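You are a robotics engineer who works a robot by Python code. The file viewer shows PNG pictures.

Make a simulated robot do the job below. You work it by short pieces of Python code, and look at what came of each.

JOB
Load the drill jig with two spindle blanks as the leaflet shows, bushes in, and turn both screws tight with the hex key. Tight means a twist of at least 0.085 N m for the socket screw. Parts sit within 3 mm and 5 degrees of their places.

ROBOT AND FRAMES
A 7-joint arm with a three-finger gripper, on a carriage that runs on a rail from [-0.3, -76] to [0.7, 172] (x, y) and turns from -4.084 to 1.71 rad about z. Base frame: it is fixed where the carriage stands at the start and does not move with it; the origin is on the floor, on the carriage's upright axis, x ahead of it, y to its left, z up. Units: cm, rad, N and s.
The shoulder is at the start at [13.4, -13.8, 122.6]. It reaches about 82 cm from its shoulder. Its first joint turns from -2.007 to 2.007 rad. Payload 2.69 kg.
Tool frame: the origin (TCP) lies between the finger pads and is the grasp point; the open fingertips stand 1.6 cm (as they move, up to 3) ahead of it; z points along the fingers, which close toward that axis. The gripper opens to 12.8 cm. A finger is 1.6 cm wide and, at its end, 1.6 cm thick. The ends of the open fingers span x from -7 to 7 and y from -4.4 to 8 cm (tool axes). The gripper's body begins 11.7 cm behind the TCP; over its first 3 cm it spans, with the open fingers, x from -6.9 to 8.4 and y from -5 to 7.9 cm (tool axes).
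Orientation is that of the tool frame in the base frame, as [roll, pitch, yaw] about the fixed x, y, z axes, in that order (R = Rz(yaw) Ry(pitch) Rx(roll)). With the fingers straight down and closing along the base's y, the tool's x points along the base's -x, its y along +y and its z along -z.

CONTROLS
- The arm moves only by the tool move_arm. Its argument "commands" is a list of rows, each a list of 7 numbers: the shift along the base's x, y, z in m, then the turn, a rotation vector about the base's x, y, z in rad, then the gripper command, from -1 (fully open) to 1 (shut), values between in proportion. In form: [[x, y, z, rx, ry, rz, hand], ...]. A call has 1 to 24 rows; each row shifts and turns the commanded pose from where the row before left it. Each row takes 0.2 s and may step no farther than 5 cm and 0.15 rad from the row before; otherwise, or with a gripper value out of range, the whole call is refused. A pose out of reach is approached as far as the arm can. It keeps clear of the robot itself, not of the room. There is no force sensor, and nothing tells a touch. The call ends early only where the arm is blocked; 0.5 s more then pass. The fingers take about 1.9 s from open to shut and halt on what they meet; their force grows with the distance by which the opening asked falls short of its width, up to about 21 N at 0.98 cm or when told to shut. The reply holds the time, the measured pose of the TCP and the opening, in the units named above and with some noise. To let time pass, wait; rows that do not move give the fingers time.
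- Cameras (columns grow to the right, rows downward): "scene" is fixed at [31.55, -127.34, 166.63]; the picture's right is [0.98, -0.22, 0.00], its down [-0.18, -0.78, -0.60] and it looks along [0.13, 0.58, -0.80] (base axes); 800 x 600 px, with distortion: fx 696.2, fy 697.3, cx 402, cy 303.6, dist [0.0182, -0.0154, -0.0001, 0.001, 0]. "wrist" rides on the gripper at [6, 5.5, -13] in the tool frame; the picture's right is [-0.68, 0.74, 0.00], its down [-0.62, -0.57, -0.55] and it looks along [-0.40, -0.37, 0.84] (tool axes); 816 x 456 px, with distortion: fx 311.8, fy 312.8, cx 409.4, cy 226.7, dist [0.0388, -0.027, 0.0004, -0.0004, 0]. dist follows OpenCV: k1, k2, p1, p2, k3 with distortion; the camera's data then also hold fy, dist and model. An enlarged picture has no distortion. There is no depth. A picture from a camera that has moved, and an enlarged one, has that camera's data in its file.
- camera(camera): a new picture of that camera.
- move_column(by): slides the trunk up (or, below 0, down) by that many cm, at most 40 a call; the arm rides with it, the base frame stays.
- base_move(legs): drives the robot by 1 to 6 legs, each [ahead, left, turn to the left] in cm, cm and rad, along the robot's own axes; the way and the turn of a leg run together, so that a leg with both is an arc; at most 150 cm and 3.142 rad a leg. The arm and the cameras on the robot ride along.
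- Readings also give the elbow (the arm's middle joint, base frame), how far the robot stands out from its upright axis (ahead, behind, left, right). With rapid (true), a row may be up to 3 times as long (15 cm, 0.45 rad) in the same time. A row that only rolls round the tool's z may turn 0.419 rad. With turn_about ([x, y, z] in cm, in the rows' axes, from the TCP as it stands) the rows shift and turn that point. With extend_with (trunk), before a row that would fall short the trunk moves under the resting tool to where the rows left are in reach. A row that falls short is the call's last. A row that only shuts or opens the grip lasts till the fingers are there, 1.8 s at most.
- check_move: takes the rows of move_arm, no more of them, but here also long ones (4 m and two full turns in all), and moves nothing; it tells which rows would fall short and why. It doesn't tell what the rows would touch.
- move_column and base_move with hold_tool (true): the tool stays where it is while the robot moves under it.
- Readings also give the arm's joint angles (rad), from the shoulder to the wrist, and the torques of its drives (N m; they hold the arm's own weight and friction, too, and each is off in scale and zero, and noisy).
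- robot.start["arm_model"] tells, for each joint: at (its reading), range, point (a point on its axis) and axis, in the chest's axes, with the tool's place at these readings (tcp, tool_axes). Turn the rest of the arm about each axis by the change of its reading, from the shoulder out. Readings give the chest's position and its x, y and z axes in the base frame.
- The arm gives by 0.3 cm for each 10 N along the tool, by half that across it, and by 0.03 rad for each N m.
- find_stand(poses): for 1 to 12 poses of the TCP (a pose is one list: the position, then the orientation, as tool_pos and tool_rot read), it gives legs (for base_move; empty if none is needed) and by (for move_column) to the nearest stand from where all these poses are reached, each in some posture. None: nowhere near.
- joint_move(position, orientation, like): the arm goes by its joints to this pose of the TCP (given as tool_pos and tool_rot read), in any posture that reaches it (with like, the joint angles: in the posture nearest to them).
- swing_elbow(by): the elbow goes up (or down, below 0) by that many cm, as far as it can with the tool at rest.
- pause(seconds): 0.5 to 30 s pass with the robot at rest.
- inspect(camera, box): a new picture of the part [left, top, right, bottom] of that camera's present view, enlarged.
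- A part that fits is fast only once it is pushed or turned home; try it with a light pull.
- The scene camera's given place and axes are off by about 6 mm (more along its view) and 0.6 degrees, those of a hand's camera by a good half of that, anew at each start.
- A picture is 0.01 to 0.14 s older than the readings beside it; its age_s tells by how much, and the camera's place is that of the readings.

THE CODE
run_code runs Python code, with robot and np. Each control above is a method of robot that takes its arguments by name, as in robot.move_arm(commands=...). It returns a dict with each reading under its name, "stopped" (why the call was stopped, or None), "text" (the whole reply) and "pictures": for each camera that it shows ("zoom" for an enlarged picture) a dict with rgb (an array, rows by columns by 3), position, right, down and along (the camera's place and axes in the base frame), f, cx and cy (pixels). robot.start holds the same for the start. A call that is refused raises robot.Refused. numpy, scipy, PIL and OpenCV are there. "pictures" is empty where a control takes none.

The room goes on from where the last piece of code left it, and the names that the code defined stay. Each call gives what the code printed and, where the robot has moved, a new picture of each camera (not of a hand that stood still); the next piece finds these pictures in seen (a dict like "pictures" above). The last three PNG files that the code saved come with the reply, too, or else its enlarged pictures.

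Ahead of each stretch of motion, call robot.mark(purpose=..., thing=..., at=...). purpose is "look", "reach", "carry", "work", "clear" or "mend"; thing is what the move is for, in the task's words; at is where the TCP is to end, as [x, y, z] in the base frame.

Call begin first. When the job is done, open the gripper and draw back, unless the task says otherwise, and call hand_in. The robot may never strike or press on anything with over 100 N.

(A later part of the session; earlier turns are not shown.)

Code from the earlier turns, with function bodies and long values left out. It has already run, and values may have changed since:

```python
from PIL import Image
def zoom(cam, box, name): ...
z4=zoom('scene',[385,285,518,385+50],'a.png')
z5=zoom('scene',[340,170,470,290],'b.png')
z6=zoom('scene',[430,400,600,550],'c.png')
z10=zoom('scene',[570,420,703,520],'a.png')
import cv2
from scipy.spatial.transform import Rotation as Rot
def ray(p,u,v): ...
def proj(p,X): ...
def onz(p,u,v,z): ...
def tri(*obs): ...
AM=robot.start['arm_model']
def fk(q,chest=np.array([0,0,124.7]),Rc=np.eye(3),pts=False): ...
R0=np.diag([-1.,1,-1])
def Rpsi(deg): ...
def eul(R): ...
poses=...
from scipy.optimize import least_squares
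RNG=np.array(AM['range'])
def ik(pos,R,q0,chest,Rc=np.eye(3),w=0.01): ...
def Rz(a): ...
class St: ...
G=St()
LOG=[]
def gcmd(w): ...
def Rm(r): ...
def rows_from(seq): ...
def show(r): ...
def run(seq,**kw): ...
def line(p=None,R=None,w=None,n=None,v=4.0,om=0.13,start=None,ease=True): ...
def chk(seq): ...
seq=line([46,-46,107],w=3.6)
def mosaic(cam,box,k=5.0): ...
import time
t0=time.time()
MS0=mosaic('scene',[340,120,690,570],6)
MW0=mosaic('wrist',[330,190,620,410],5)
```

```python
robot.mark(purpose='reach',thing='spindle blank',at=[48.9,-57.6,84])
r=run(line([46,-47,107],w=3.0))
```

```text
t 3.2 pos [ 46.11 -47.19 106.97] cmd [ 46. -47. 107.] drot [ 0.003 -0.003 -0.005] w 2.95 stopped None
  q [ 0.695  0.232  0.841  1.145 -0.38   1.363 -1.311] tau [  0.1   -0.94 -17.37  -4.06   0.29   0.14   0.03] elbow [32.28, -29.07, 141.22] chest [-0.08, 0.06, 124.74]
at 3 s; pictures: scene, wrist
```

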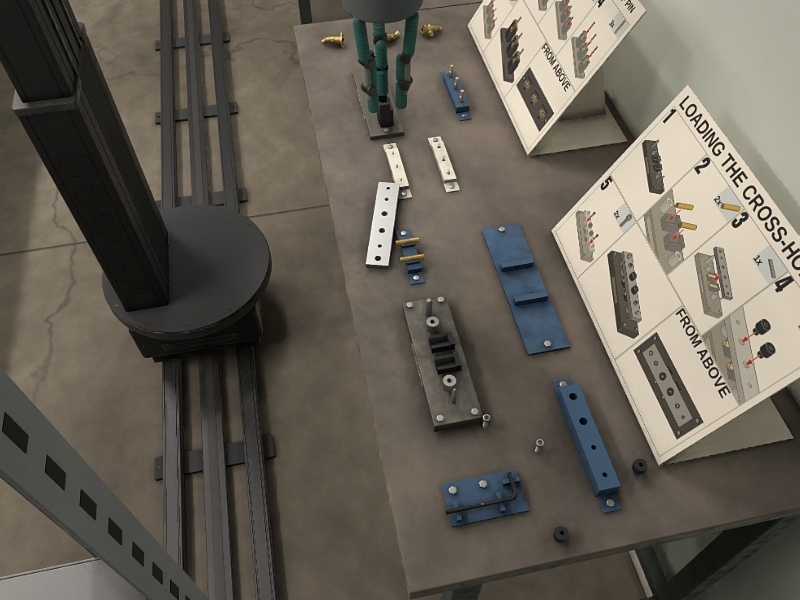

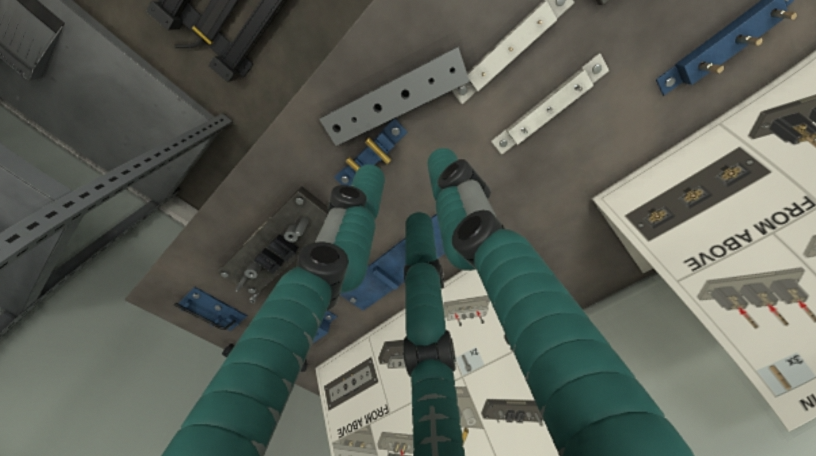

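```python
def wm(box,k=4):
    m=mosaic('wrist',box,k)
    r=robot.camera(camera='wrist'); m['tool']=(np.array(r['tool_pos']),Rm(r)); m['q']=np.array(r['joint angles']); m['w']=r['grip_width']; m['raw']=r['pictures']['wrist']
    return m
def save(m,name='a.png',box=None,s=1,gamma=1.0):
    im=m['rgb'] if box is None else m['rgb'][box[1]:box[3],box[0]:box[2]]
    if gamma!=1: im=(255*(im/255.)**gamma).astype(np.uint8)
    if s!=1: im=cv2.resize(im,None,fx=s,fy=s,interpolation=cv2.INTER_CUBIC if s>1 else cv2.INTER_AREA)
    Image.fromarray(im).save(name)
MW1=wm([170,40,530,340],4)
for i in range(3):
    r=robot.camera(camera='wrist');print(r['tool_pos'],r['tool_rot'],r['pictures']['wrist']['position'],r['pictures']['wrist']['along'],r['joint torques'])
save(MW1,'a.png')
f2=zoom('scene',[320,0,460,120],'b.png')
```

```text
Traceback (most recent call last):
  File "code13", line 10, in <module>
    MW1=wm([170,40,530,340],4)
  File "code13", line 3, in wm
    r=robot.camera(camera='wrist'); m['tool']=(np.array(r['tool_pos']),Rm(r)); m['q']=np.array(r['joint angles']); m['w']=r['grip_width']; m['raw']=r['pictures']['wrist']
                                                        ~^^^^^^^^^^^^
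KeyError: 'tool_pos'
at 3 s; pictures: 059_zoom.png, 060_zoom.png, 061_zoom.png
```

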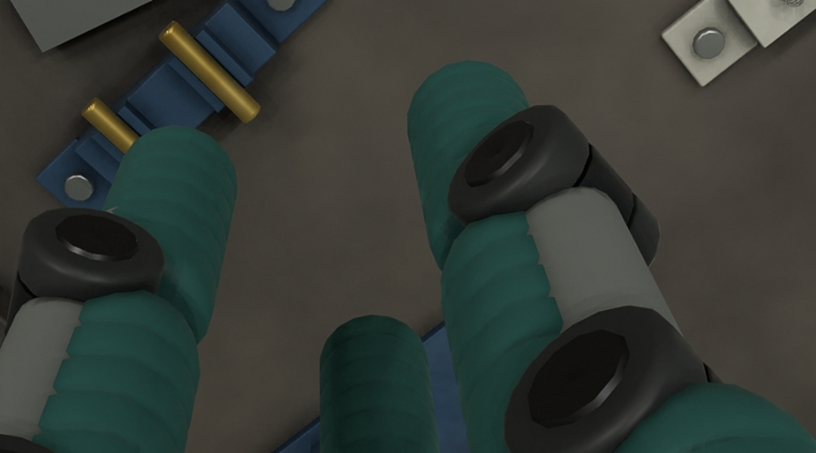

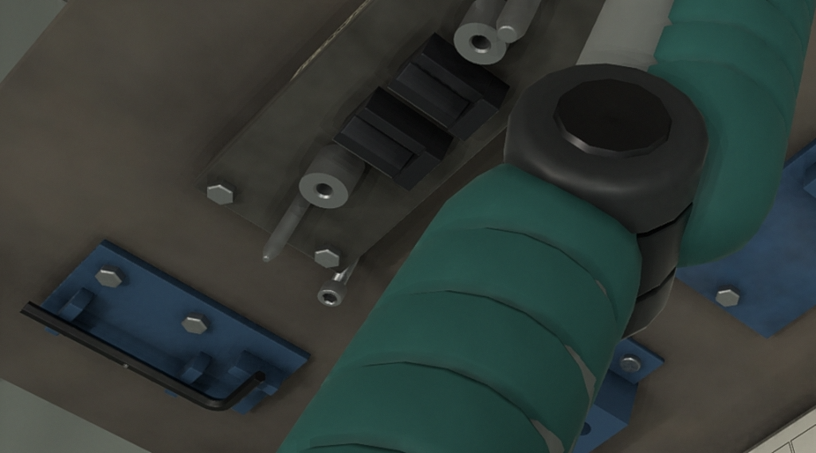

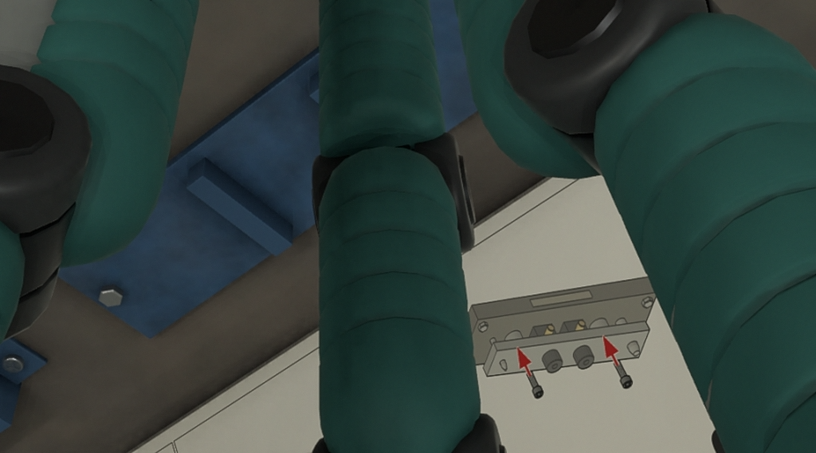

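```python
def wm(box,k=4):
    m=mosaic('wrist',box,k); r=G.last
    m['tool']=(np.array(r['tool_pos']),Rm(r)); m['q']=np.array(r['joint angles']); m['w']=r['grip_width']; m['cmd']=(G.p.copy(),G.R.copy())
    return m
MW1=wm([170,40,530,340],4)
for i in range(3):
    r=robot.camera(camera='wrist');print(r.keys(),r['pictures']['wrist']['position'],r['pictures']['wrist']['along'])
def he(m):
    p,R=m['tool'];return R.T@(m['position']-p),R.T@np.array([m['right'],m['down'],m['along']]).T
print(he(MW0),he(MW1))
print(fk(MW1['q'],np.array([0,0,124.7])))
save(MW1,'a.png')
f2=zoom('scene',[320,0,460,120],'b.png')
```

```text
dict_keys(['stopped', 'text', 'taken', 'pictures']) [ 40.2  -41.56 119.84] [ 0.406 -0.37  -0.836]
dict_keys(['stopped', 'text', 'taken', 'pictures']) [ 40.2  -41.56 119.84] [ 0.406 -0.37  -0.836]
dict_keys(['stopped', 'text', 'taken', 'pictures']) [ 40.2  -41.56 119.84] [ 0.406 -0.37  -0.836]
(array([  5.848,   5.592, -13.069]), array([[-0.679, -0.615, -0.402],
       [ 0.734, -0.568, -0.371],
       [ 0.   , -0.547,  0.837]])) (array([  5.897,   5.636, -12.873]), array([[-0.676, -0.615, -0.405],
       [ 0.737, -0.566, -0.37 ],
       [-0.002, -0.549,  0.836]]))
(array([ 46.104, -47.194, 107.041]), array([[-1.   ,  0.004,  0.005],
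       [ 0.004,  1.   ,  0.002],
       [-0.005,  0.002, -1.   ]]))
at 3 s; pictures: a.png, b.png
```

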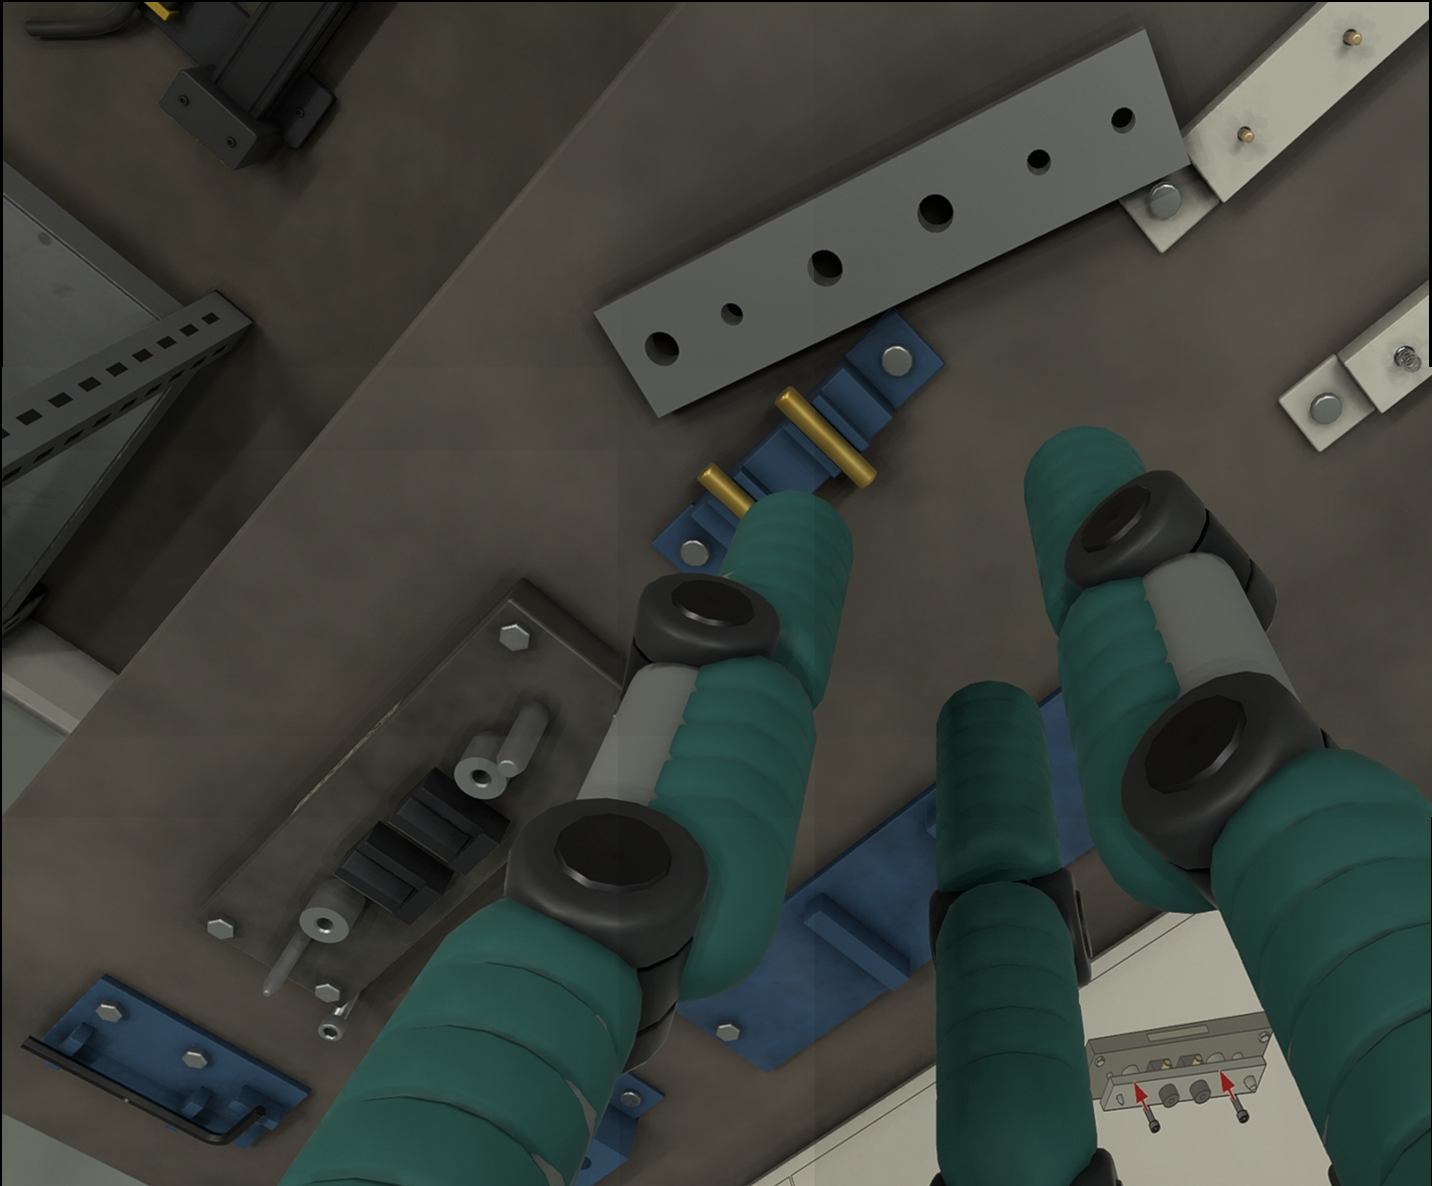

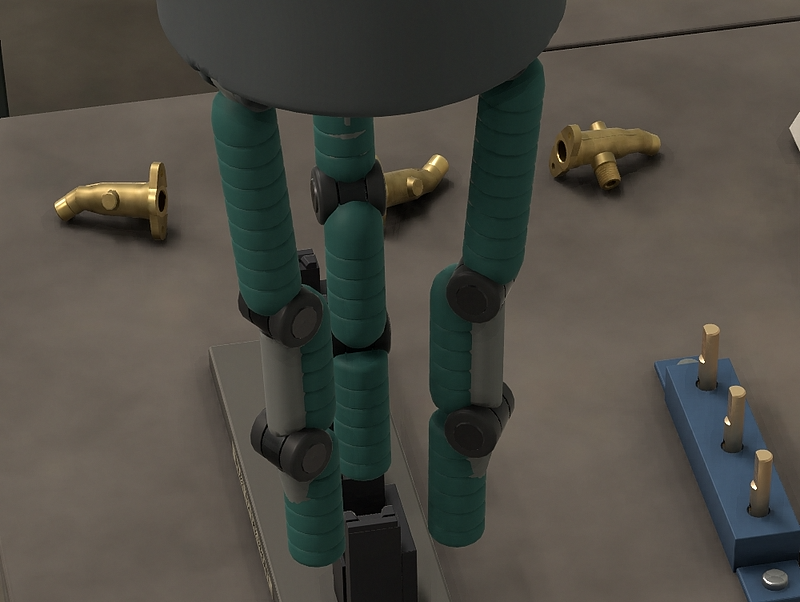

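```python
robot.mark(purpose='reach',thing='spindle blank',at=[48.9,-57.6,84])
r=robot.base_move(legs=[[-0.3,-75.7,0]],hold_tool=True);print(r['text']);G.last=r
```

```text
time_s: 18.7
tool_pos: [46.09, -47.22, 107.01]
tool_rot: [3.139, 0.003, 3.137]
grip_width: 2.95
joint angles: [-0.719, 0.152, 0.424, 1.953, -0.232, 0.885, 0.339]
joint torques: [-0.49, -1.36, -11.81, -3.51, 0.32, 0.25, 0.03]
elbow: [30.41, -57.3, 149.37]
trunk travel left (down, up): [-86.3, 12.7]
robot x, y, heading: [-0.3, -75.41, -0.0]
stands out: [53.2, 21.9, 268.8, 21.9]
chest position: [-0.27, -75.72, 124.57]
chest axes: [[1.0, 0.0, 0.0], [0.0, 1.0, 0.0002], [0.0, -0.0002, 1.0]]
at 19 s; pictures: scene, wrist
```

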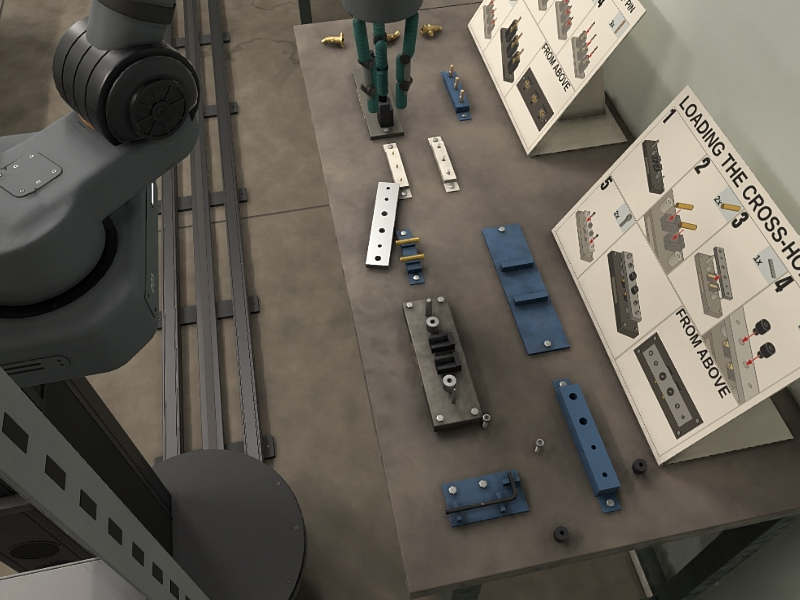

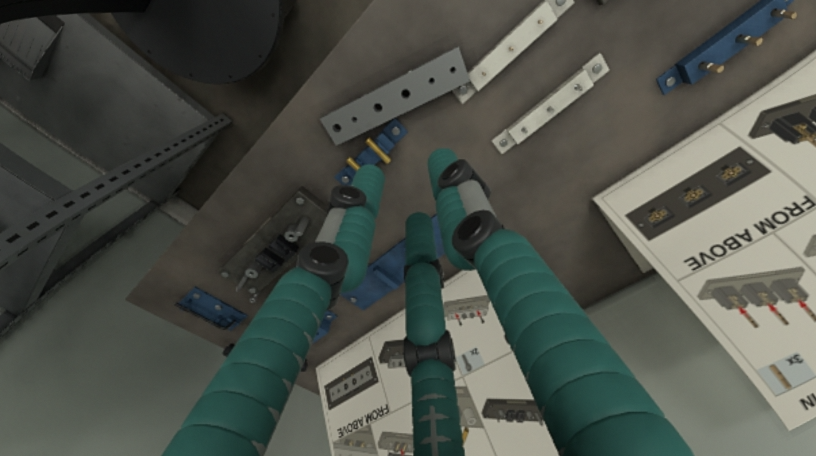

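```python
r=robot.move_column(by=-11);print(r['text']);G.last=r
G.p=np.array(r['tool_pos']);G.R=Rm(r)
MW2=wm([130,40,560,330],4);print(he(MW2));print(fk(MW2['q'],np.array(r['chest position'])))
save(MW2,'a.png')
f3=zoom('scene',[340,80,473,180],'b.png')
```

```text
time_s: 20.6
tool_pos: [46.01, -47.18, 96.02]
tool_rot: [3.139, 0.005, 3.137]
grip_width: 2.95
joint angles: [-0.714, 0.141, 0.422, 1.953, -0.234, 0.887, 0.34]
joint torques: [-0.51, -0.96, -11.75, -3.14, 0.39, 0.11, 0.06]
elbow: [30.1, -57.45, 138.48]
trunk travel left (down, up): [-75.3, 23.7]
robot x, y, heading: [-0.3, -75.41, -0.0]
stands out: [53.2, 21.9, 268.8, 21.9]
chest position: [-0.37, -75.63, 113.55]
chest axes: [[1.0, 0.0, 0.0001], [0.0, 1.0, 0.0], [-0.0001, 0.0, 1.0]]
(array([  5.871,   5.556, -12.905]), array([[-0.674, -0.618, -0.405],
       [ 0.739, -0.564, -0.37 ],
       [ 0.001, -0.548,  0.836]]))
(array([ 45.904, -47.037,  95.958]), array([[-1.   , -0.   ,  0.005],
       [-0.   ,  1.   ,  0.002],
       [-0.005,  0.002, -1.   ]]))
at 21 s; pictures: scene, wrist, a.png, b.png
```

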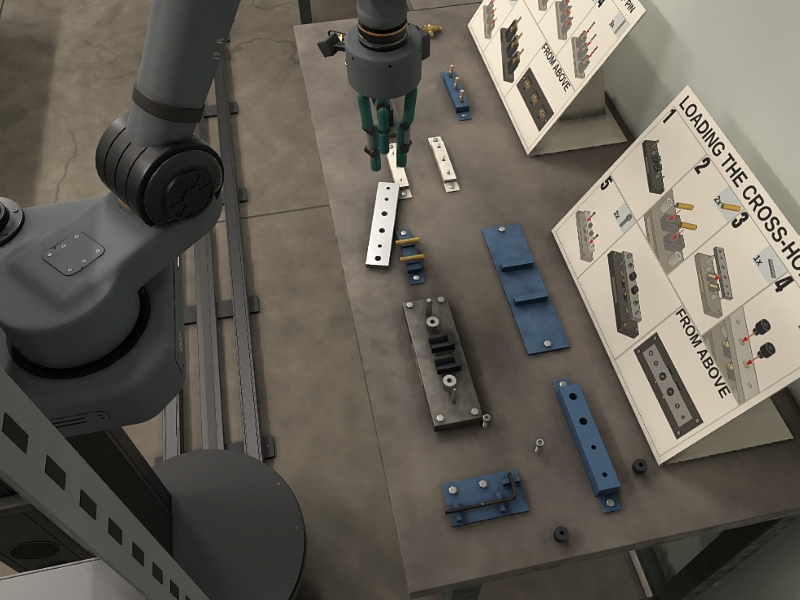

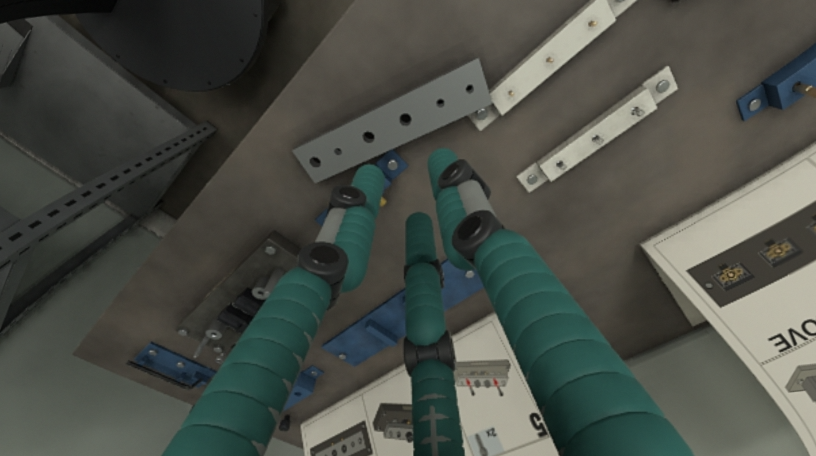

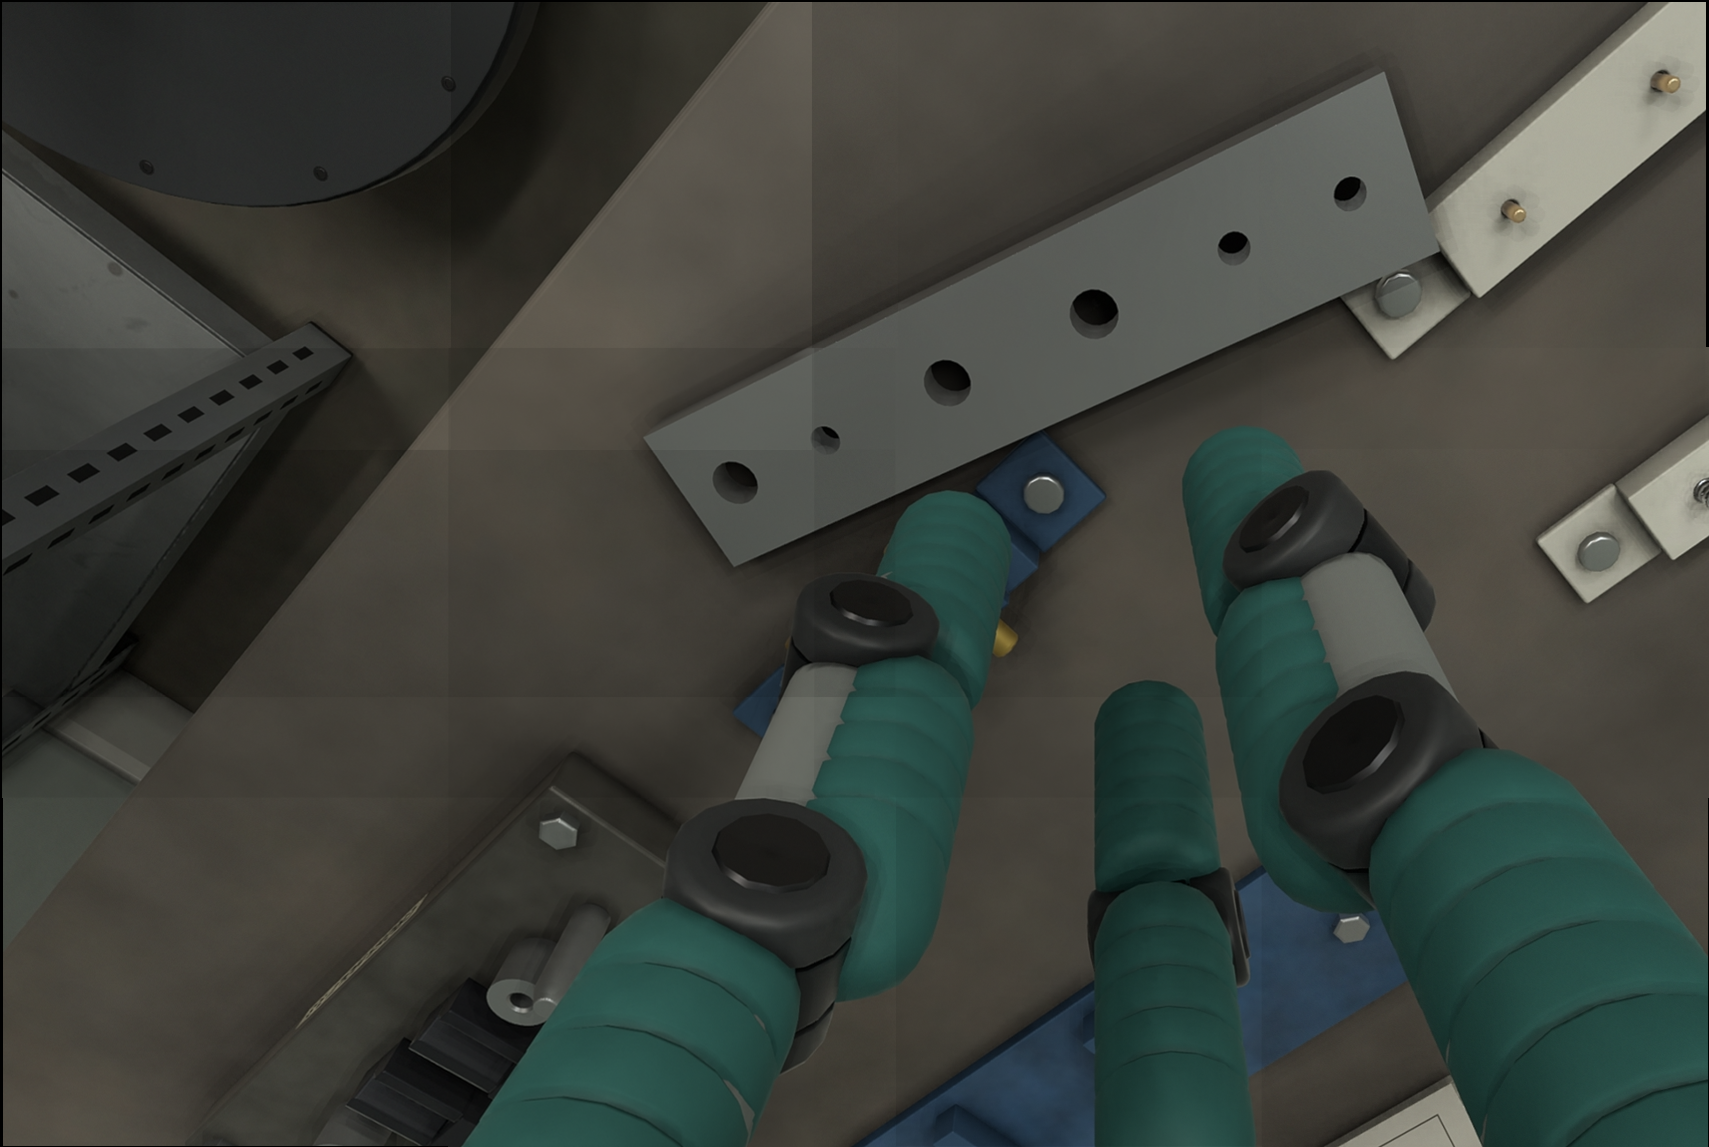

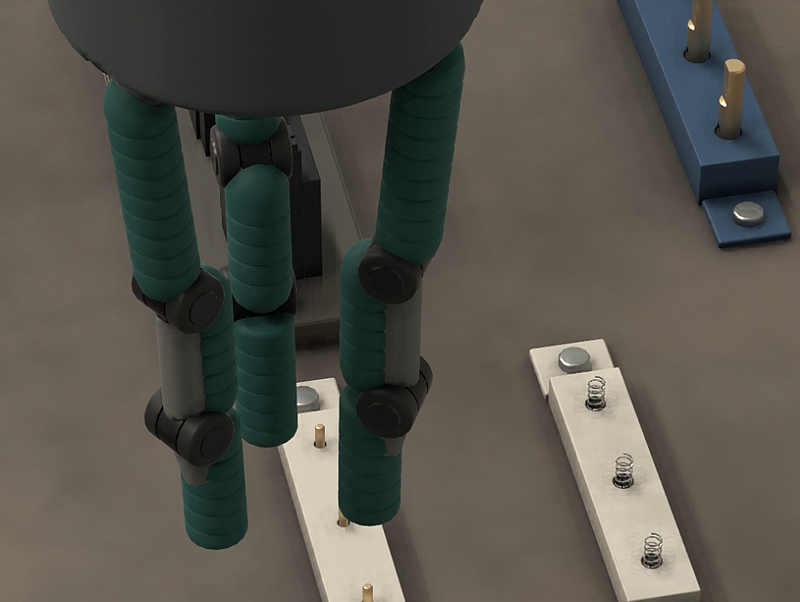

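```python
VW={'S':MS0,'W0':MW0,'W1':MW1,'W2':MW2}
def conv(p,u,v,m):
    return np.array([(u-p['cx'])/p['f']*m['f']+m['cx'],(v-p['cy'])/p['f']*m['f']+m['cy']])
OBS={}
def add(view,d):
    for k,uv in d.items(): OBS[(view,k)]=np.array(uv,float)
sc={'boltA':(z4,231,80),'boltB':(z4,357,58),'boltC':(z4,353,533),'boltD':(z4,493,506),'bigpin':(z4,309,61),'post1':(z4,324,147),'post2':(z4,392,382),'s1':(z4,540,530),'s2':(z6,501,170),'smallpin':(z4,414,418),
'kb1':(z6,149,361),'kb2':(z6,271,336),'bush1':(z6,587,532),'bush2':(z10,426,268),'h1':(z5,264,442),'h2':(z5,273,380),'h3':(z5,284,302),'h4':(z5,296,218),'h5':(z5,307,146),'h6':(z5,315,91),
'rb1':(z5,457,540),'rb2':(z5,394,316),'c1':(z5,203,472),'c2':(z5,317,480),'c3':(z5,370,66),'c4':(z5,267,59),'wb1':(z5,397,117),'wb2':(z5,636,81),'pb2':(z4,786,234)}
add('S',{k:conv(*v,MS0) for k,v in sc.items()}); add('S',{'pb1':(324.5*2092/700,218*2692/900)})
add('W0',dict(h1=(808,313),h2=(873,293),h3=(958,266),h4=(1057,236),h5=(1147,208),h6=(1220,185),c1=(761,290),c2=(791,355),c3=(1266,208),c4=(1251,135),rb1=(784,441),rb2=(988,315),boltA=(634,510),boltB=(705,571),boltC=(299,718),post2=(410,723),bigpin=(640,625),kb1=(152,774),kb2=(211,811),pb1=(1126,567),pb2=(698,792),wb2=(1326,346),s1=(367,799),s2=(375,894),bush1=(199,965),bush2=(450,1020)))
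add('W1',dict(h1=(661,348),h2=(732,314),h3=(825,267),h4=(935,213),h5=(1038,162),h6=(1123,120),c1=(594,313),c2=(658,417),c3=(1190,164),c4=(1145,28),rb1=(694,553),rb2=(897,361),boltA=(514,637),boltC=(220,928),boltD=(327,992),post1=(480,777),post2=(324,924),bigpin=(507,768),smallpin=(267,992),s1=(331,1031),kb1=(108,1012),kb2=(194,1058),pb2=(728,1032),wb1=(1164,202),wb2=(1326,408)))
add('W2',dict(h1=(735,482),h2=(825,440),h3=(947,382),h4=(1094,314),h5=(1234,248),h6=(1350,194),c1=(644,438),c2=(735,566),c3=(1440,250),c4=(1385,72),rb2=(1044,495),boltA=(558,833),wb1=(1398,297),wb2=(1599,552),pb1=(1351,929)))
def montage(items,name='a.png',h=30,s=3,cols=13,gamma=0.7):
    T=[]
    for m,uv,lab in items:
        M=np.array([[s,0,s*(h-uv[0])],[0,s,s*(h-uv[1])]],float)
        im=cv2.warpAffine(m['rgb'],M,(2*h*s,2*h*s),flags=cv2.INTER_CUBIC);im=(255*(im/255.)**gamma).astype(np.uint8)
        cv2.drawMarker(im,(h*s,h*s),(255,0,0),cv2.MARKER_CROSS,14,1);cv2.putText(im,lab,(2,12),0,0.45,(255,255,0),1);T.append(im)
    while len(T)%cols: T.append(T[0]*0)
    Image.fromarray(np.vstack([np.hstack(T[i:i+cols]) for i in range(0,len(T),cols)])).save(name)
montage([(VW[v],uv,v+k) for (v,k),uv in OBS.items()],h=28,s=2)
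```

```text
at 21 s; pictures: a.png
```

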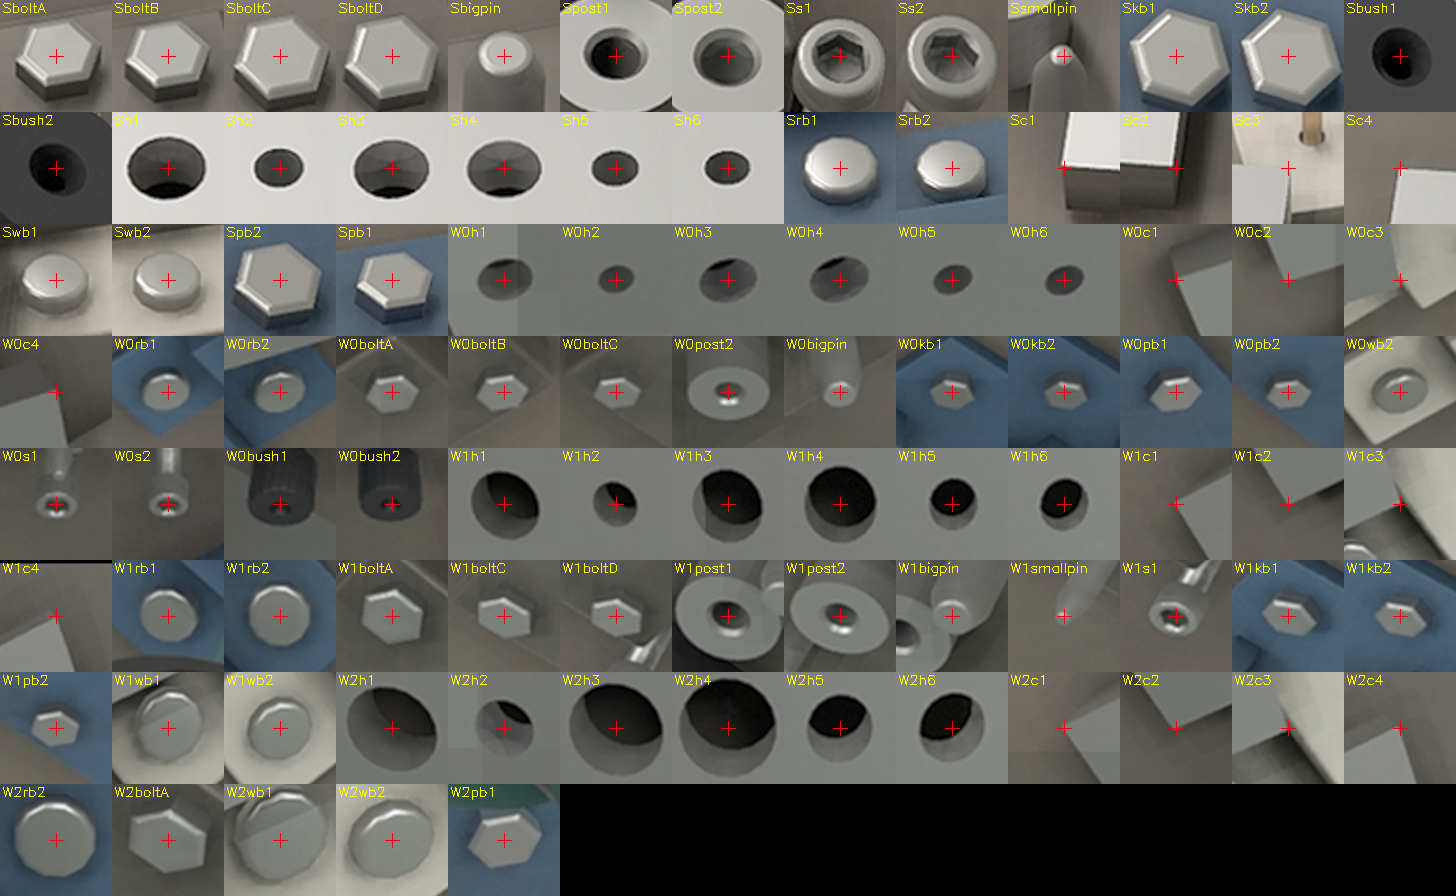

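```python
from scipy import ndimage as ndi
def green(m):
    im=cv2.GaussianBlur(m['rgb'].astype(np.float32),(0,0),1.2)
    R_,G_,B_=im[...,0],im[...,1],im[...,2]
    return ((G_-R_)/(G_+R_+8)>0.16)&(B_<G_*1.02)
def outline(m,boxes):
    g=green(m).astype(np.uint8);cs,_=cv2.findContours(g,cv2.RETR_LIST,cv2.CHAIN_APPROX_NONE)
    P=np.vstack([c[:,0] for c in cs if len(c)>150]).astype(float);out=[]
    for b in boxes:
        k=np.zeros(len(P),bool)
        for bb in b: k|=(P[:,0]>bb[0])&(P[:,0]<bb[2])&(P[:,1]>bb[1])&(P[:,1]<bb[3])
        out.append(P[k][::4])
    return out
# fingers: A at +y (right in picture), B at (+x,-y) (left), C at (-x,-y) (middle)
O2=outline(MW2,[[(1170,415,1310,462),(1170,462,1222,610)],[(870,480,1020,565),(975,565,1020,612),(965,665,1020,690)],[(1080,670,1225,860)]])
im=MW2['rgb'].copy()
for P in O2:
    for u,v in P: cv2.circle(im,(int(u),int(v)),1,(255,0,0),-1)
Image.fromarray(im[380:950,800:1450]).save('a.png')
O3=outline(f3,[[(225,412,310,455),(288,335,310,412)],[(175,490,260,560)],[(330,460,410,535),(330,400,350,460)]])
im=f3['rgb'].copy()
for P in O3:
    for u,v in P: cv2.circle(im,(int(u),int(v)),1,(255,0,0),-1)
Image.fromarray(im).save('b.png')
```

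```text
at 21 s; pictures: a.png, b.png
```

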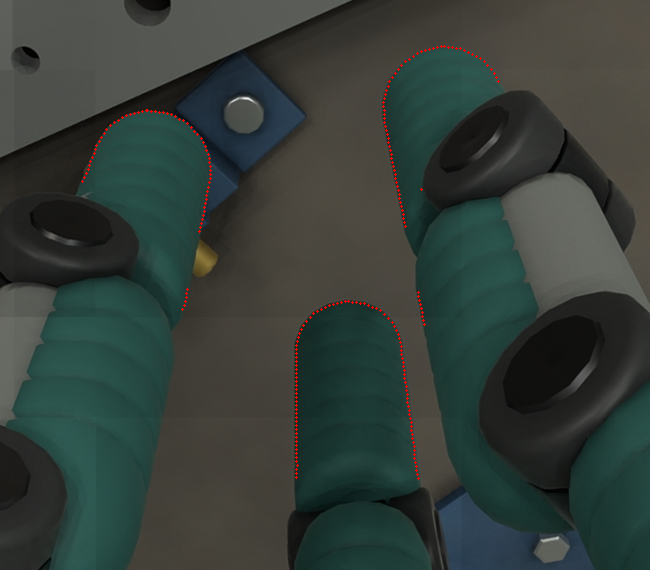

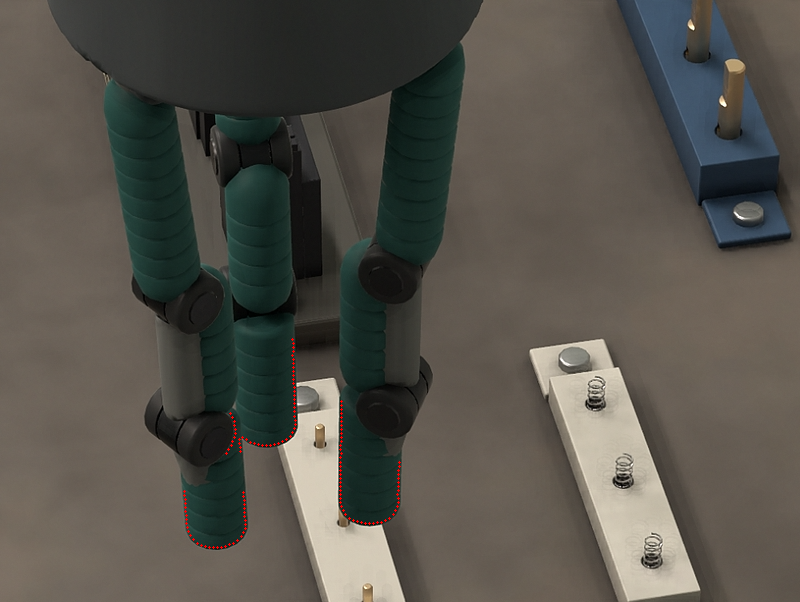

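```python
O2[1]=O2[1][O2[1][:,1]<660]; O3[0]=O3[0][O3[0][:,0]>243]
def camR(m): 
    U,_,Vt=np.linalg.svd(np.array([m['right'],m['down'],m['along']]).T);return U@Vt
HEp=np.mean([he(m)[0] for m in (MW0,MW1,MW2)],axis=0);HER=Rot.from_matrix([m['tool'][1].T@camR(m) for m in (MW0,MW1,MW2)]).mean().as_matrix()
def toolpose(m):
    R2=camR(m)@HER.T;p2=m['position']-R2@HEp
    return (p2+m['tool'][0])/2,Rot.from_matrix([R2,m['tool'][1]]).mean().as_matrix()
def E(v): return Rot.from_rotvec(v).as_matrix()
FA=np.radians([90,-30,-150])
def sil(o,D,c,a,rho,zt):
    # o, D in tool frame; signed distance of rays to a rounded cylinder along z ending at zt
    t0=((np.r_[c,zt-1]-o)@D.T)
    T=t0[:,None]+np.linspace(-4,4,321)[None]
    X=o+T[...,None]*D[:,None,:]
    dr=np.hypot(X[...,0]-c[0],X[...,1]-c[1])-(a-rho);dz=X[...,2]-(zt-rho)
    d=np.hypot(np.maximum(dr,0),np.maximum(dz,0))+np.minimum(np.maximum(dr,dz),0)-rho
    return d.min(1)
def dirs(m,P):
    d=np.c_[(P[:,0]-m['cx'])/m['f'],(P[:,1]-m['cy'])/m['f'],np.ones(len(P))];return d/np.linalg.norm(d,axis=1)[:,None]
FOBS=[('W2','W',MW2,O2,0),('W2','S',f3,O3,0)]
def BA(verbose=True):
    global CAL,PT,VP
    names=sorted({k for v,k in OBS if sum(1 for vv,kk in OBS if kk==k)>1});wv=[v for v in VW if v[0]=='W']
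    TP={v:toolpose(VW[v]) for v in wv};Sp=np.array(MS0['position']);SR=camR(MS0)
    X0=[PT[k] if k in PT else tri(*[(VW[v],*uv) for (v,kk),uv in OBS.items() if kk==k])[0] for k in names]
    nf=1+max(f[4] for f in FOBS)
    x0=np.r_[np.zeros(12),[0.8,0.3],np.tile([2.3,2.9],nf),np.zeros(6*len(wv)),np.ravel(X0)];o1=14+2*nf;o2=o1+6*len(wv)
    def unpack(x):
        cams={'S':(Sp+x[:3],E(x[3:6])@SR)};hp=HEp+x[6:9];hR=E(x[9:12])@HER;tp={}
        for i,v in enumerate(wv):
            d=x[o1+6*i:o1+6*i+6];p=TP[v][0]+d[:3];R=E(d[3:])@TP[v][1];tp[v]=(p,R);cams[v]=(p+R@hp,R@hR)
        return cams,hp,hR,tp,dict(zip(names,x[o2:].reshape(-1,3)))
    keys=[k for k in OBS if k[1] in names]
    def f(x,parts=False):
        cams,hp,hR,tp,P=unpack(x);r1=[]
        for v,k in keys:
            m=VW[v];o,R=cams['S' if v[0]=='S' else v];d=R.T@(P[k]-o);r1.append((np.array([m['cx'],m['cy']])+m['f']*d[:2]/d[2]-OBS[(v,k)])/1.0)
        r2=[]
        for v,c,m,O,j in FOBS:
            if c=='W': o,R=hp,hR
            else: o=tp[v][1].T@(cams['S'][0]-tp[v][0]);R=tp[v][1].T@cams['S'][1]
            for i in range(3):
                if len(O[i]): r2.append(sil(o,dirs(m,O[i][::3])@R.T,x[14+2*j]*np.array([np.cos(FA[i]),np.sin(FA[i])]),x[12],x[13],x[15+2*j])/(0.02 if c=='W' else 0.04))
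        r2=np.concatenate(r2)
        pr=np.r_[x[:3]/0.6,x[3:6]/0.01,x[6:9]/0.3,x[9:12]/0.006,(x[o1:o2].reshape(-1,6)/np.array([.04]*3+[.0012]*3)).ravel()]
        if parts: return np.array(r1),r2,pr
        return np.r_[np.ravel(r1),r2,pr]
    s=least_squares(f,x0,loss='soft_l1',f_scale=2,x_scale='jac',max_nfev=25);x=s.x
    cams,hp,hR,tp,P=unpack(x);PT.update(P);CAL=dict(S=cams['S'],hp=hp,hR=hR,a=x[12],rho=x[13],fin=x[14:o1].reshape(-1,2));VP={v:(cams[v],tp[v]) for v in wv}
    r1,r2,pr=f(x,True)
    if verbose:
        print('rms px',r1.std(),'sil',r2.std(),'scene',x[:6],'he',hp,x[9:12],'finger',x[12:o1]);print(x[o1:o2].reshape(-1,6))
        print('big',[(k,e.round(1)) for k,e in zip(keys,r1) if np.abs(e).max()>2.5])
PT={};BA()
for k in PT: print(k,PT[k])
```

```text
rms px 0.5447156598997154 sil 3.49464198170864 scene [-0.161 -0.087 -0.112 -0.001  0.001  0.008] he [  5.834   5.251 -12.855] [-0.001 -0.002  0.004] finger [ 0.775 -0.452  2.326  2.88 ]
[[-0.054  0.083 -0.001  0.004  0.001  0.   ]
 [ 0.278  0.063 -0.003  0.003 -0.002 -0.001]
 [ 0.351  0.12  -0.043  0.001 -0.002 -0.   ]]
big []
bigpin [ 48.006 -68.853  85.141]
boltA [ 45.621 -66.737  81.862]
boltB [ 50.486 -66.73   81.856]
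boltC [ 45.468 -86.076  81.956]
boltD [ 50.325 -86.099  81.964]
bush1 [  56.132 -104.149   81.975]
bush2 [ 69.068 -97.98   82.032]
c1 [ 40.722 -56.495  80.666]
c2 [ 44.184 -57.579  80.657]
c3 [ 49.598 -40.611  81.61 ]
c4 [ 46.142 -39.512  81.651]
h1 [ 42.82  -55.779  80.771]
h2 [ 43.604 -53.373  80.903]
h3 [ 44.579 -50.274  81.083]
h4 [ 45.699 -46.818  81.289]
h5 [ 46.693 -43.739  81.437]
h6 [ 47.474 -41.325  81.559]
kb1 [ 44.79 -95.63  80.56]
kb2 [ 48.817 -95.651  80.546]
pb1 [ 64.281 -53.748  80.597]
pb2 [ 64.14  -77.002  80.625]
post1 [ 48.008 -71.381  83.218]
post2 [ 47.94  -81.451  83.287]
rb1 [ 48.119 -60.572  80.238]
rb2 [ 48.199 -50.858  80.198]
s1 [ 51.528 -87.498  82.382]
s2 [ 57.333 -92.492  82.413]
smallpin [ 47.931 -83.979  85.182]
wb1 [ 50.274 -41.799  80.187]
wb2 [ 58.865 -41.781  80.125]
at 21 s; pictures: none, as the robot has not moved
```

```python
def sil2(o,D,c,ax,a,rho):
    # c: centre of the tip face, ax: axis direction
    t0=(c-ax-o)@D.T;T=t0[:,None]+np.linspace(-4,4,321)[None];X=o+T[...,None]*D[:,None,:]-c
    z=X@ax;dr=np.linalg.norm(X-z[...,None]*ax,axis=-1)-(a-rho);dz=z+rho
    return (np.hypot(np.maximum(dr,0),np.maximum(dz,0))+np.minimum(np.maximum(dr,dz),0)-rho).min(1)
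tp=toolpose(MW2);So=tp[1].T@(CAL['S'][0]-tp[0]);SRt=tp[1].T@CAL['S'][1]
import matplotlib;matplotlib.use('Agg');import matplotlib.pyplot as plt
fig,axs=plt.subplots(1,3,figsize=(13,4))
for i in range(3):
    def f(x):
        ax=np.r_[x[3:5],1];ax/=np.linalg.norm(ax)
        return np.r_[sil2(HEp,dirs(MW2,O2[i])@HER.T,x[:3],ax,x[5],x[6]),sil2(So,dirs(f3,O3[i])@SRt.T,x[:3],ax,x[5],x[6])]
    s=least_squares(f,[2.3*np.cos(FA[i]),2.3*np.sin(FA[i]),2.9,0,0,0.8,0.3],bounds=([-9]*3+[-1,-1,.5,0.0],[9]*3+[1,1,1,0.8]))
    print(i,s.x,s.fun.std());axs[i].plot(s.fun,'.')
plt.savefig('a.png')
save(MW2,'b.png',box=(850,400,1330,920),s=2,gamma=0.6)
```

```text
Traceback (most recent call last):
  File "code20", line 7, in <module>
    import matplotlib;matplotlib.use('Agg');import matplotlib.pyplot as plt
    ^^^^^^^^^^^^^^^^^
ModuleNotFoundError: No module named 'matplotlib'
at 21 s; pictures: none, as the robot has not moved
```

```python
for i in range(3):
    def f(x):
        ax=np.r_[x[3:5],1];ax/=np.linalg.norm(ax)
        return np.r_[sil2(HEp,dirs(MW2,O2[i])@HER.T,x[:3],ax,x[5],x[6]),sil2(So,dirs(f3,O3[i])@SRt.T,x[:3],ax,x[5],x[6])]
    s=least_squares(f,[2.3*np.cos(FA[i]),2.3*np.sin(FA[i]),2.9,0,0,0.8,0.3],bounds=([-9]*3+[-1,-1,.5,0.0],[9]*3+[1,1,1,0.8]))
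    print(i,s.x,s.fun.std(),np.hypot(*s.x[:2]),np.degrees(np.arctan2(s.x[1],s.x[0])));print(s.fun[::4].round(2))
save(MW2,'b.png',box=(850,400,1330,920),s=2,gamma=0.6)
```

```text
0 [-0.179  2.587  3.036  0.023 -0.047  0.895  0.   ] 0.04196473509310778 2.593132641346304 93.9541277153579
[ 0.04  0.04  0.04  0.03  0.01 -0.01 -0.03 -0.04 -0.02 -0.    0.01  0.02  0.04 -0.1  -0.06 -0.02  0.01 -0.1  -0.02  0.01  0.01  0.02  0.02 -0.
  0.    0.01]
1 [ 1.942 -0.948  3.192  0.179  0.147  0.786  0.   ] 0.1117588831462288 2.161335081835615 -26.02338888081313
[ 0.1   0.09  0.08  0.06  0.07  0.11 -0.1  -0.06 -0.04 -0.01 -0.01 -0.01  0.02  0.07  0.09  0.09 -0.11 -0.23 -0.26 -0.19 -0.15 -0.01  0.18  0.06
 -0.07]
2 [-2.216 -0.811  3.235  0.072  0.14   0.811  0.   ] 0.1150731819186355 2.3598270580356537 -159.8995539749982
[ 0.01  0.01  0.05  0.09  0.13  0.11  0.08  0.06  0.04  0.02  0.   -0.02 -0.03  0.05  0.03  0.   -0.01 -0.05 -0.08 -0.1  -0.13 -0.15 -0.12 -0.06
 -0.02 -0.    0.35  0.26  0.06  0.01 -0.04 -0.07 -0.13 -0.18 -0.2  -0.15 -0.14 -0.07  0.06  0.02 -0.04]
at 21 s; pictures: b.png
```

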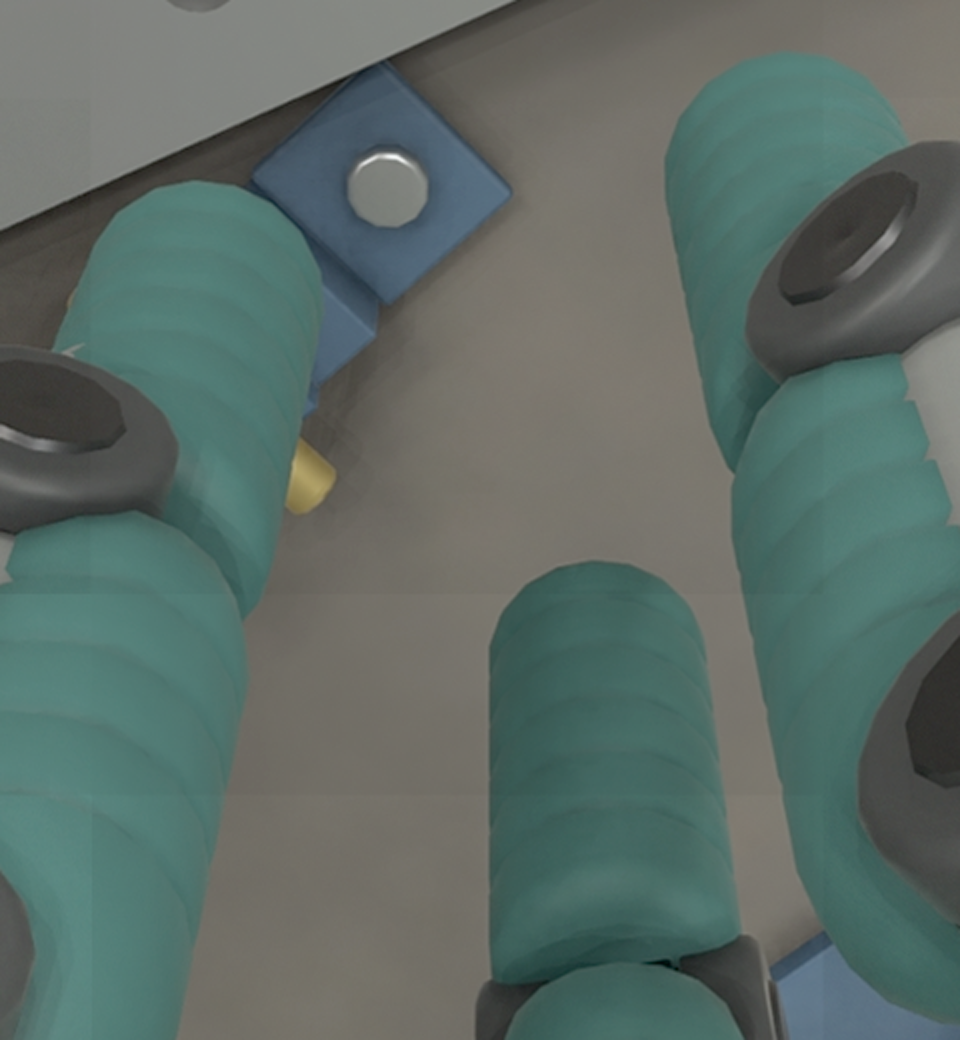

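```python
def fitf(o,R,m,O,fixz=None):
    def f(x):
        return np.concatenate([sil(o+x[:3],dirs(m,O[i])@(E(x[5:8])@R).T,2.28*np.array([np.cos(FA[i]),np.sin(FA[i])]),x[3],x[4],2.95) for i in range(3)]+[x[5:8]*2])
    s=least_squares(f,[0,0,0,0.8,0.2,0,0,0]);print(s.x,o+s.x[:3],s.fun.std());return s
s=fitf(HEp,HER,MW2,O2);print(s.fun[::3].round(2))
tp=toolpose(MW2);So=tp[1].T@(MS0['position']-tp[0]);SRt=tp[1].T@camR(MS0)
print(So);s=fitf(So,SRt,f3,O3);print(s.fun[::3].round(2))
```

```text
[ 0.379  0.334  1.302  0.769 -1.789  0.057 -0.046  0.011] [  6.251   5.929 -11.647] 0.07213401102468943
[ 0.    0.01  0.02  0.03  0.02  0.03  0.04  0.05  0.06  0.03  0.02  0.01 -0.01 -0.02 -0.04 -0.05 -0.06 -0.3  -0.07 -0.05 -0.05 -0.01 -0.01  0.01
 -0.   -0.01 -0.01 -0.03 -0.02 -0.    0.01 -0.02 -0.    0.    0.    0.02  0.    0.    0.01 -0.    0.02  0.01  0.01  0.01 -0.03 -0.03 -0.01 -0.
  0.02  0.04  0.04  0.03  0.03  0.02  0.02  0.01  0.01  0.    0.   -0.    0.01  0.   -0.01 -0.01 -0.02 -0.02 -0.04 -0.04 -0.05 -0.05 -0.06 -0.07
 -0.08 -0.08 -0.06 -0.05 -0.05  0.36  0.31  0.28  0.11]
[ 13.885 -80.034 -70.873]
[ 1.124  0.957  1.325  0.726  0.12  -0.    -0.006 -0.004] [ 15.009 -79.077 -69.548] 0.0137344883067734
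[-0.01 -0.01  0.01 -0.    0.    0.03  0.01  0.01 -0.01 -0.    0.    0.01  0.02  0.01  0.   -0.01 -0.    0.01  0.01 -0.    0.01  0.01 -0.    0.01
 -0.03 -0.02 -0.02 -0.02  0.01  0.01  0.01  0.01  0.02 -0.01 -0.   -0.01 -0.03 -0.   -0.02 -0.03 -0.01 -0.01 -0.  ]
at 21 s; pictures: none, as the robot has not moved
```

```python
O2[2]=O2[2][~((O2[2][:,0]>1210)&(O2[2][:,1]<730))]
O2[0]=O2[0][~((O2[0][:,0]>1212)&(O2[0][:,1]>500))]
s=fitf(HEp,HER,MW2,O2);print(s.fun[::3].round(2))
FOBS=[('W2','W',MW2,O2,0),('W2','S',f3,O3,0)]
BA()
for k in PT: print(k,PT[k])
```

```text
[-0.192 -0.672  0.178  0.767  0.224 -0.015  0.002  0.001] [  5.68    4.922 -12.772] 0.01006776077319503
[ 0.   -0.01 -0.    0.   -0.01 -0.    0.01  0.    0.03  0.01  0.01  0.01 -0.   -0.   -0.01 -0.01 -0.01 -0.   -0.01 -0.01 -0.02 -0.02 -0.   -0.
  0.01  0.01 -0.    0.02  0.02  0.02  0.04 -0.01  0.    0.01  0.01  0.01  0.    0.    0.01  0.01 -0.    0.01  0.    0.01 -0.   -0.01 -0.01 -0.01
 -0.01 -0.01 -0.01 -0.01 -0.01 -0.01 -0.01 -0.01 -0.   -0.   -0.   -0.   -0.01 -0.01 -0.   -0.01  0.   -0.   -0.01 -0.   -0.01  0.   -0.    0.01
 -0.   -0.    0.01  0.01 -0.    0.  ]
rms px 0.41096964419527054 sil 0.6850790077209838 scene [-0.05   0.42  -0.182 -0.002  0.005  0.009] he [  5.695   5.07  -12.863] [-0.006 -0.     0.004] finger [ 0.759 -0.085  2.283  2.625]
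[[-0.019 -0.001 -0.016  0.     0.001 -0.   ]
 [ 0.011 -0.017 -0.012 -0.001  0.    -0.   ]
 [ 0.034  0.014  0.029  0.    -0.     0.   ]]
big []
bigpin [ 47.694 -68.716  85.396]
boltA [ 45.318 -66.612  82.136]
boltB [ 50.143 -66.616  82.137]
boltC [ 45.19  -85.809  82.173]
boltD [ 50.02  -85.828  82.16 ]
bush1 [  55.84  -103.776   82.092]
bush2 [ 68.702 -97.635  82.145]
c1 [ 40.446 -56.474  81.011]
c2 [ 43.878 -57.544  80.987]
c3 [ 49.218 -40.765  82.002]
c4 [ 45.799 -39.68   82.052]
h1 [ 42.526 -55.764  81.112]
h2 [ 43.299 -53.383  81.254]
h3 [ 44.261 -50.317  81.443]
h4 [ 45.366 -46.899  81.661]
h5 [ 46.347 -43.855  81.818]
h6 [ 47.117 -41.469  81.946]
kb1 [ 44.527 -95.306  80.747]
kb2 [ 48.532 -95.325  80.72 ]
pb1 [ 63.801 -53.745  80.86 ]
pb2 [ 63.728 -76.798  80.82 ]
post1 [ 47.695 -71.222  83.476]
post2 [ 47.644 -81.214  83.505]
rb1 [ 47.777 -60.512  80.556]
rb2 [ 47.842 -50.89   80.55 ]
s1 [ 51.22  -87.219  82.568]
s2 [ 57.009 -92.183  82.573]
smallpin [ 47.647 -83.72   85.376]
wb1 [ 49.884 -41.933  80.573]
wb2 [ 58.396 -41.906  80.468]
at 21 s; pictures: none, as the robot has not moved
```

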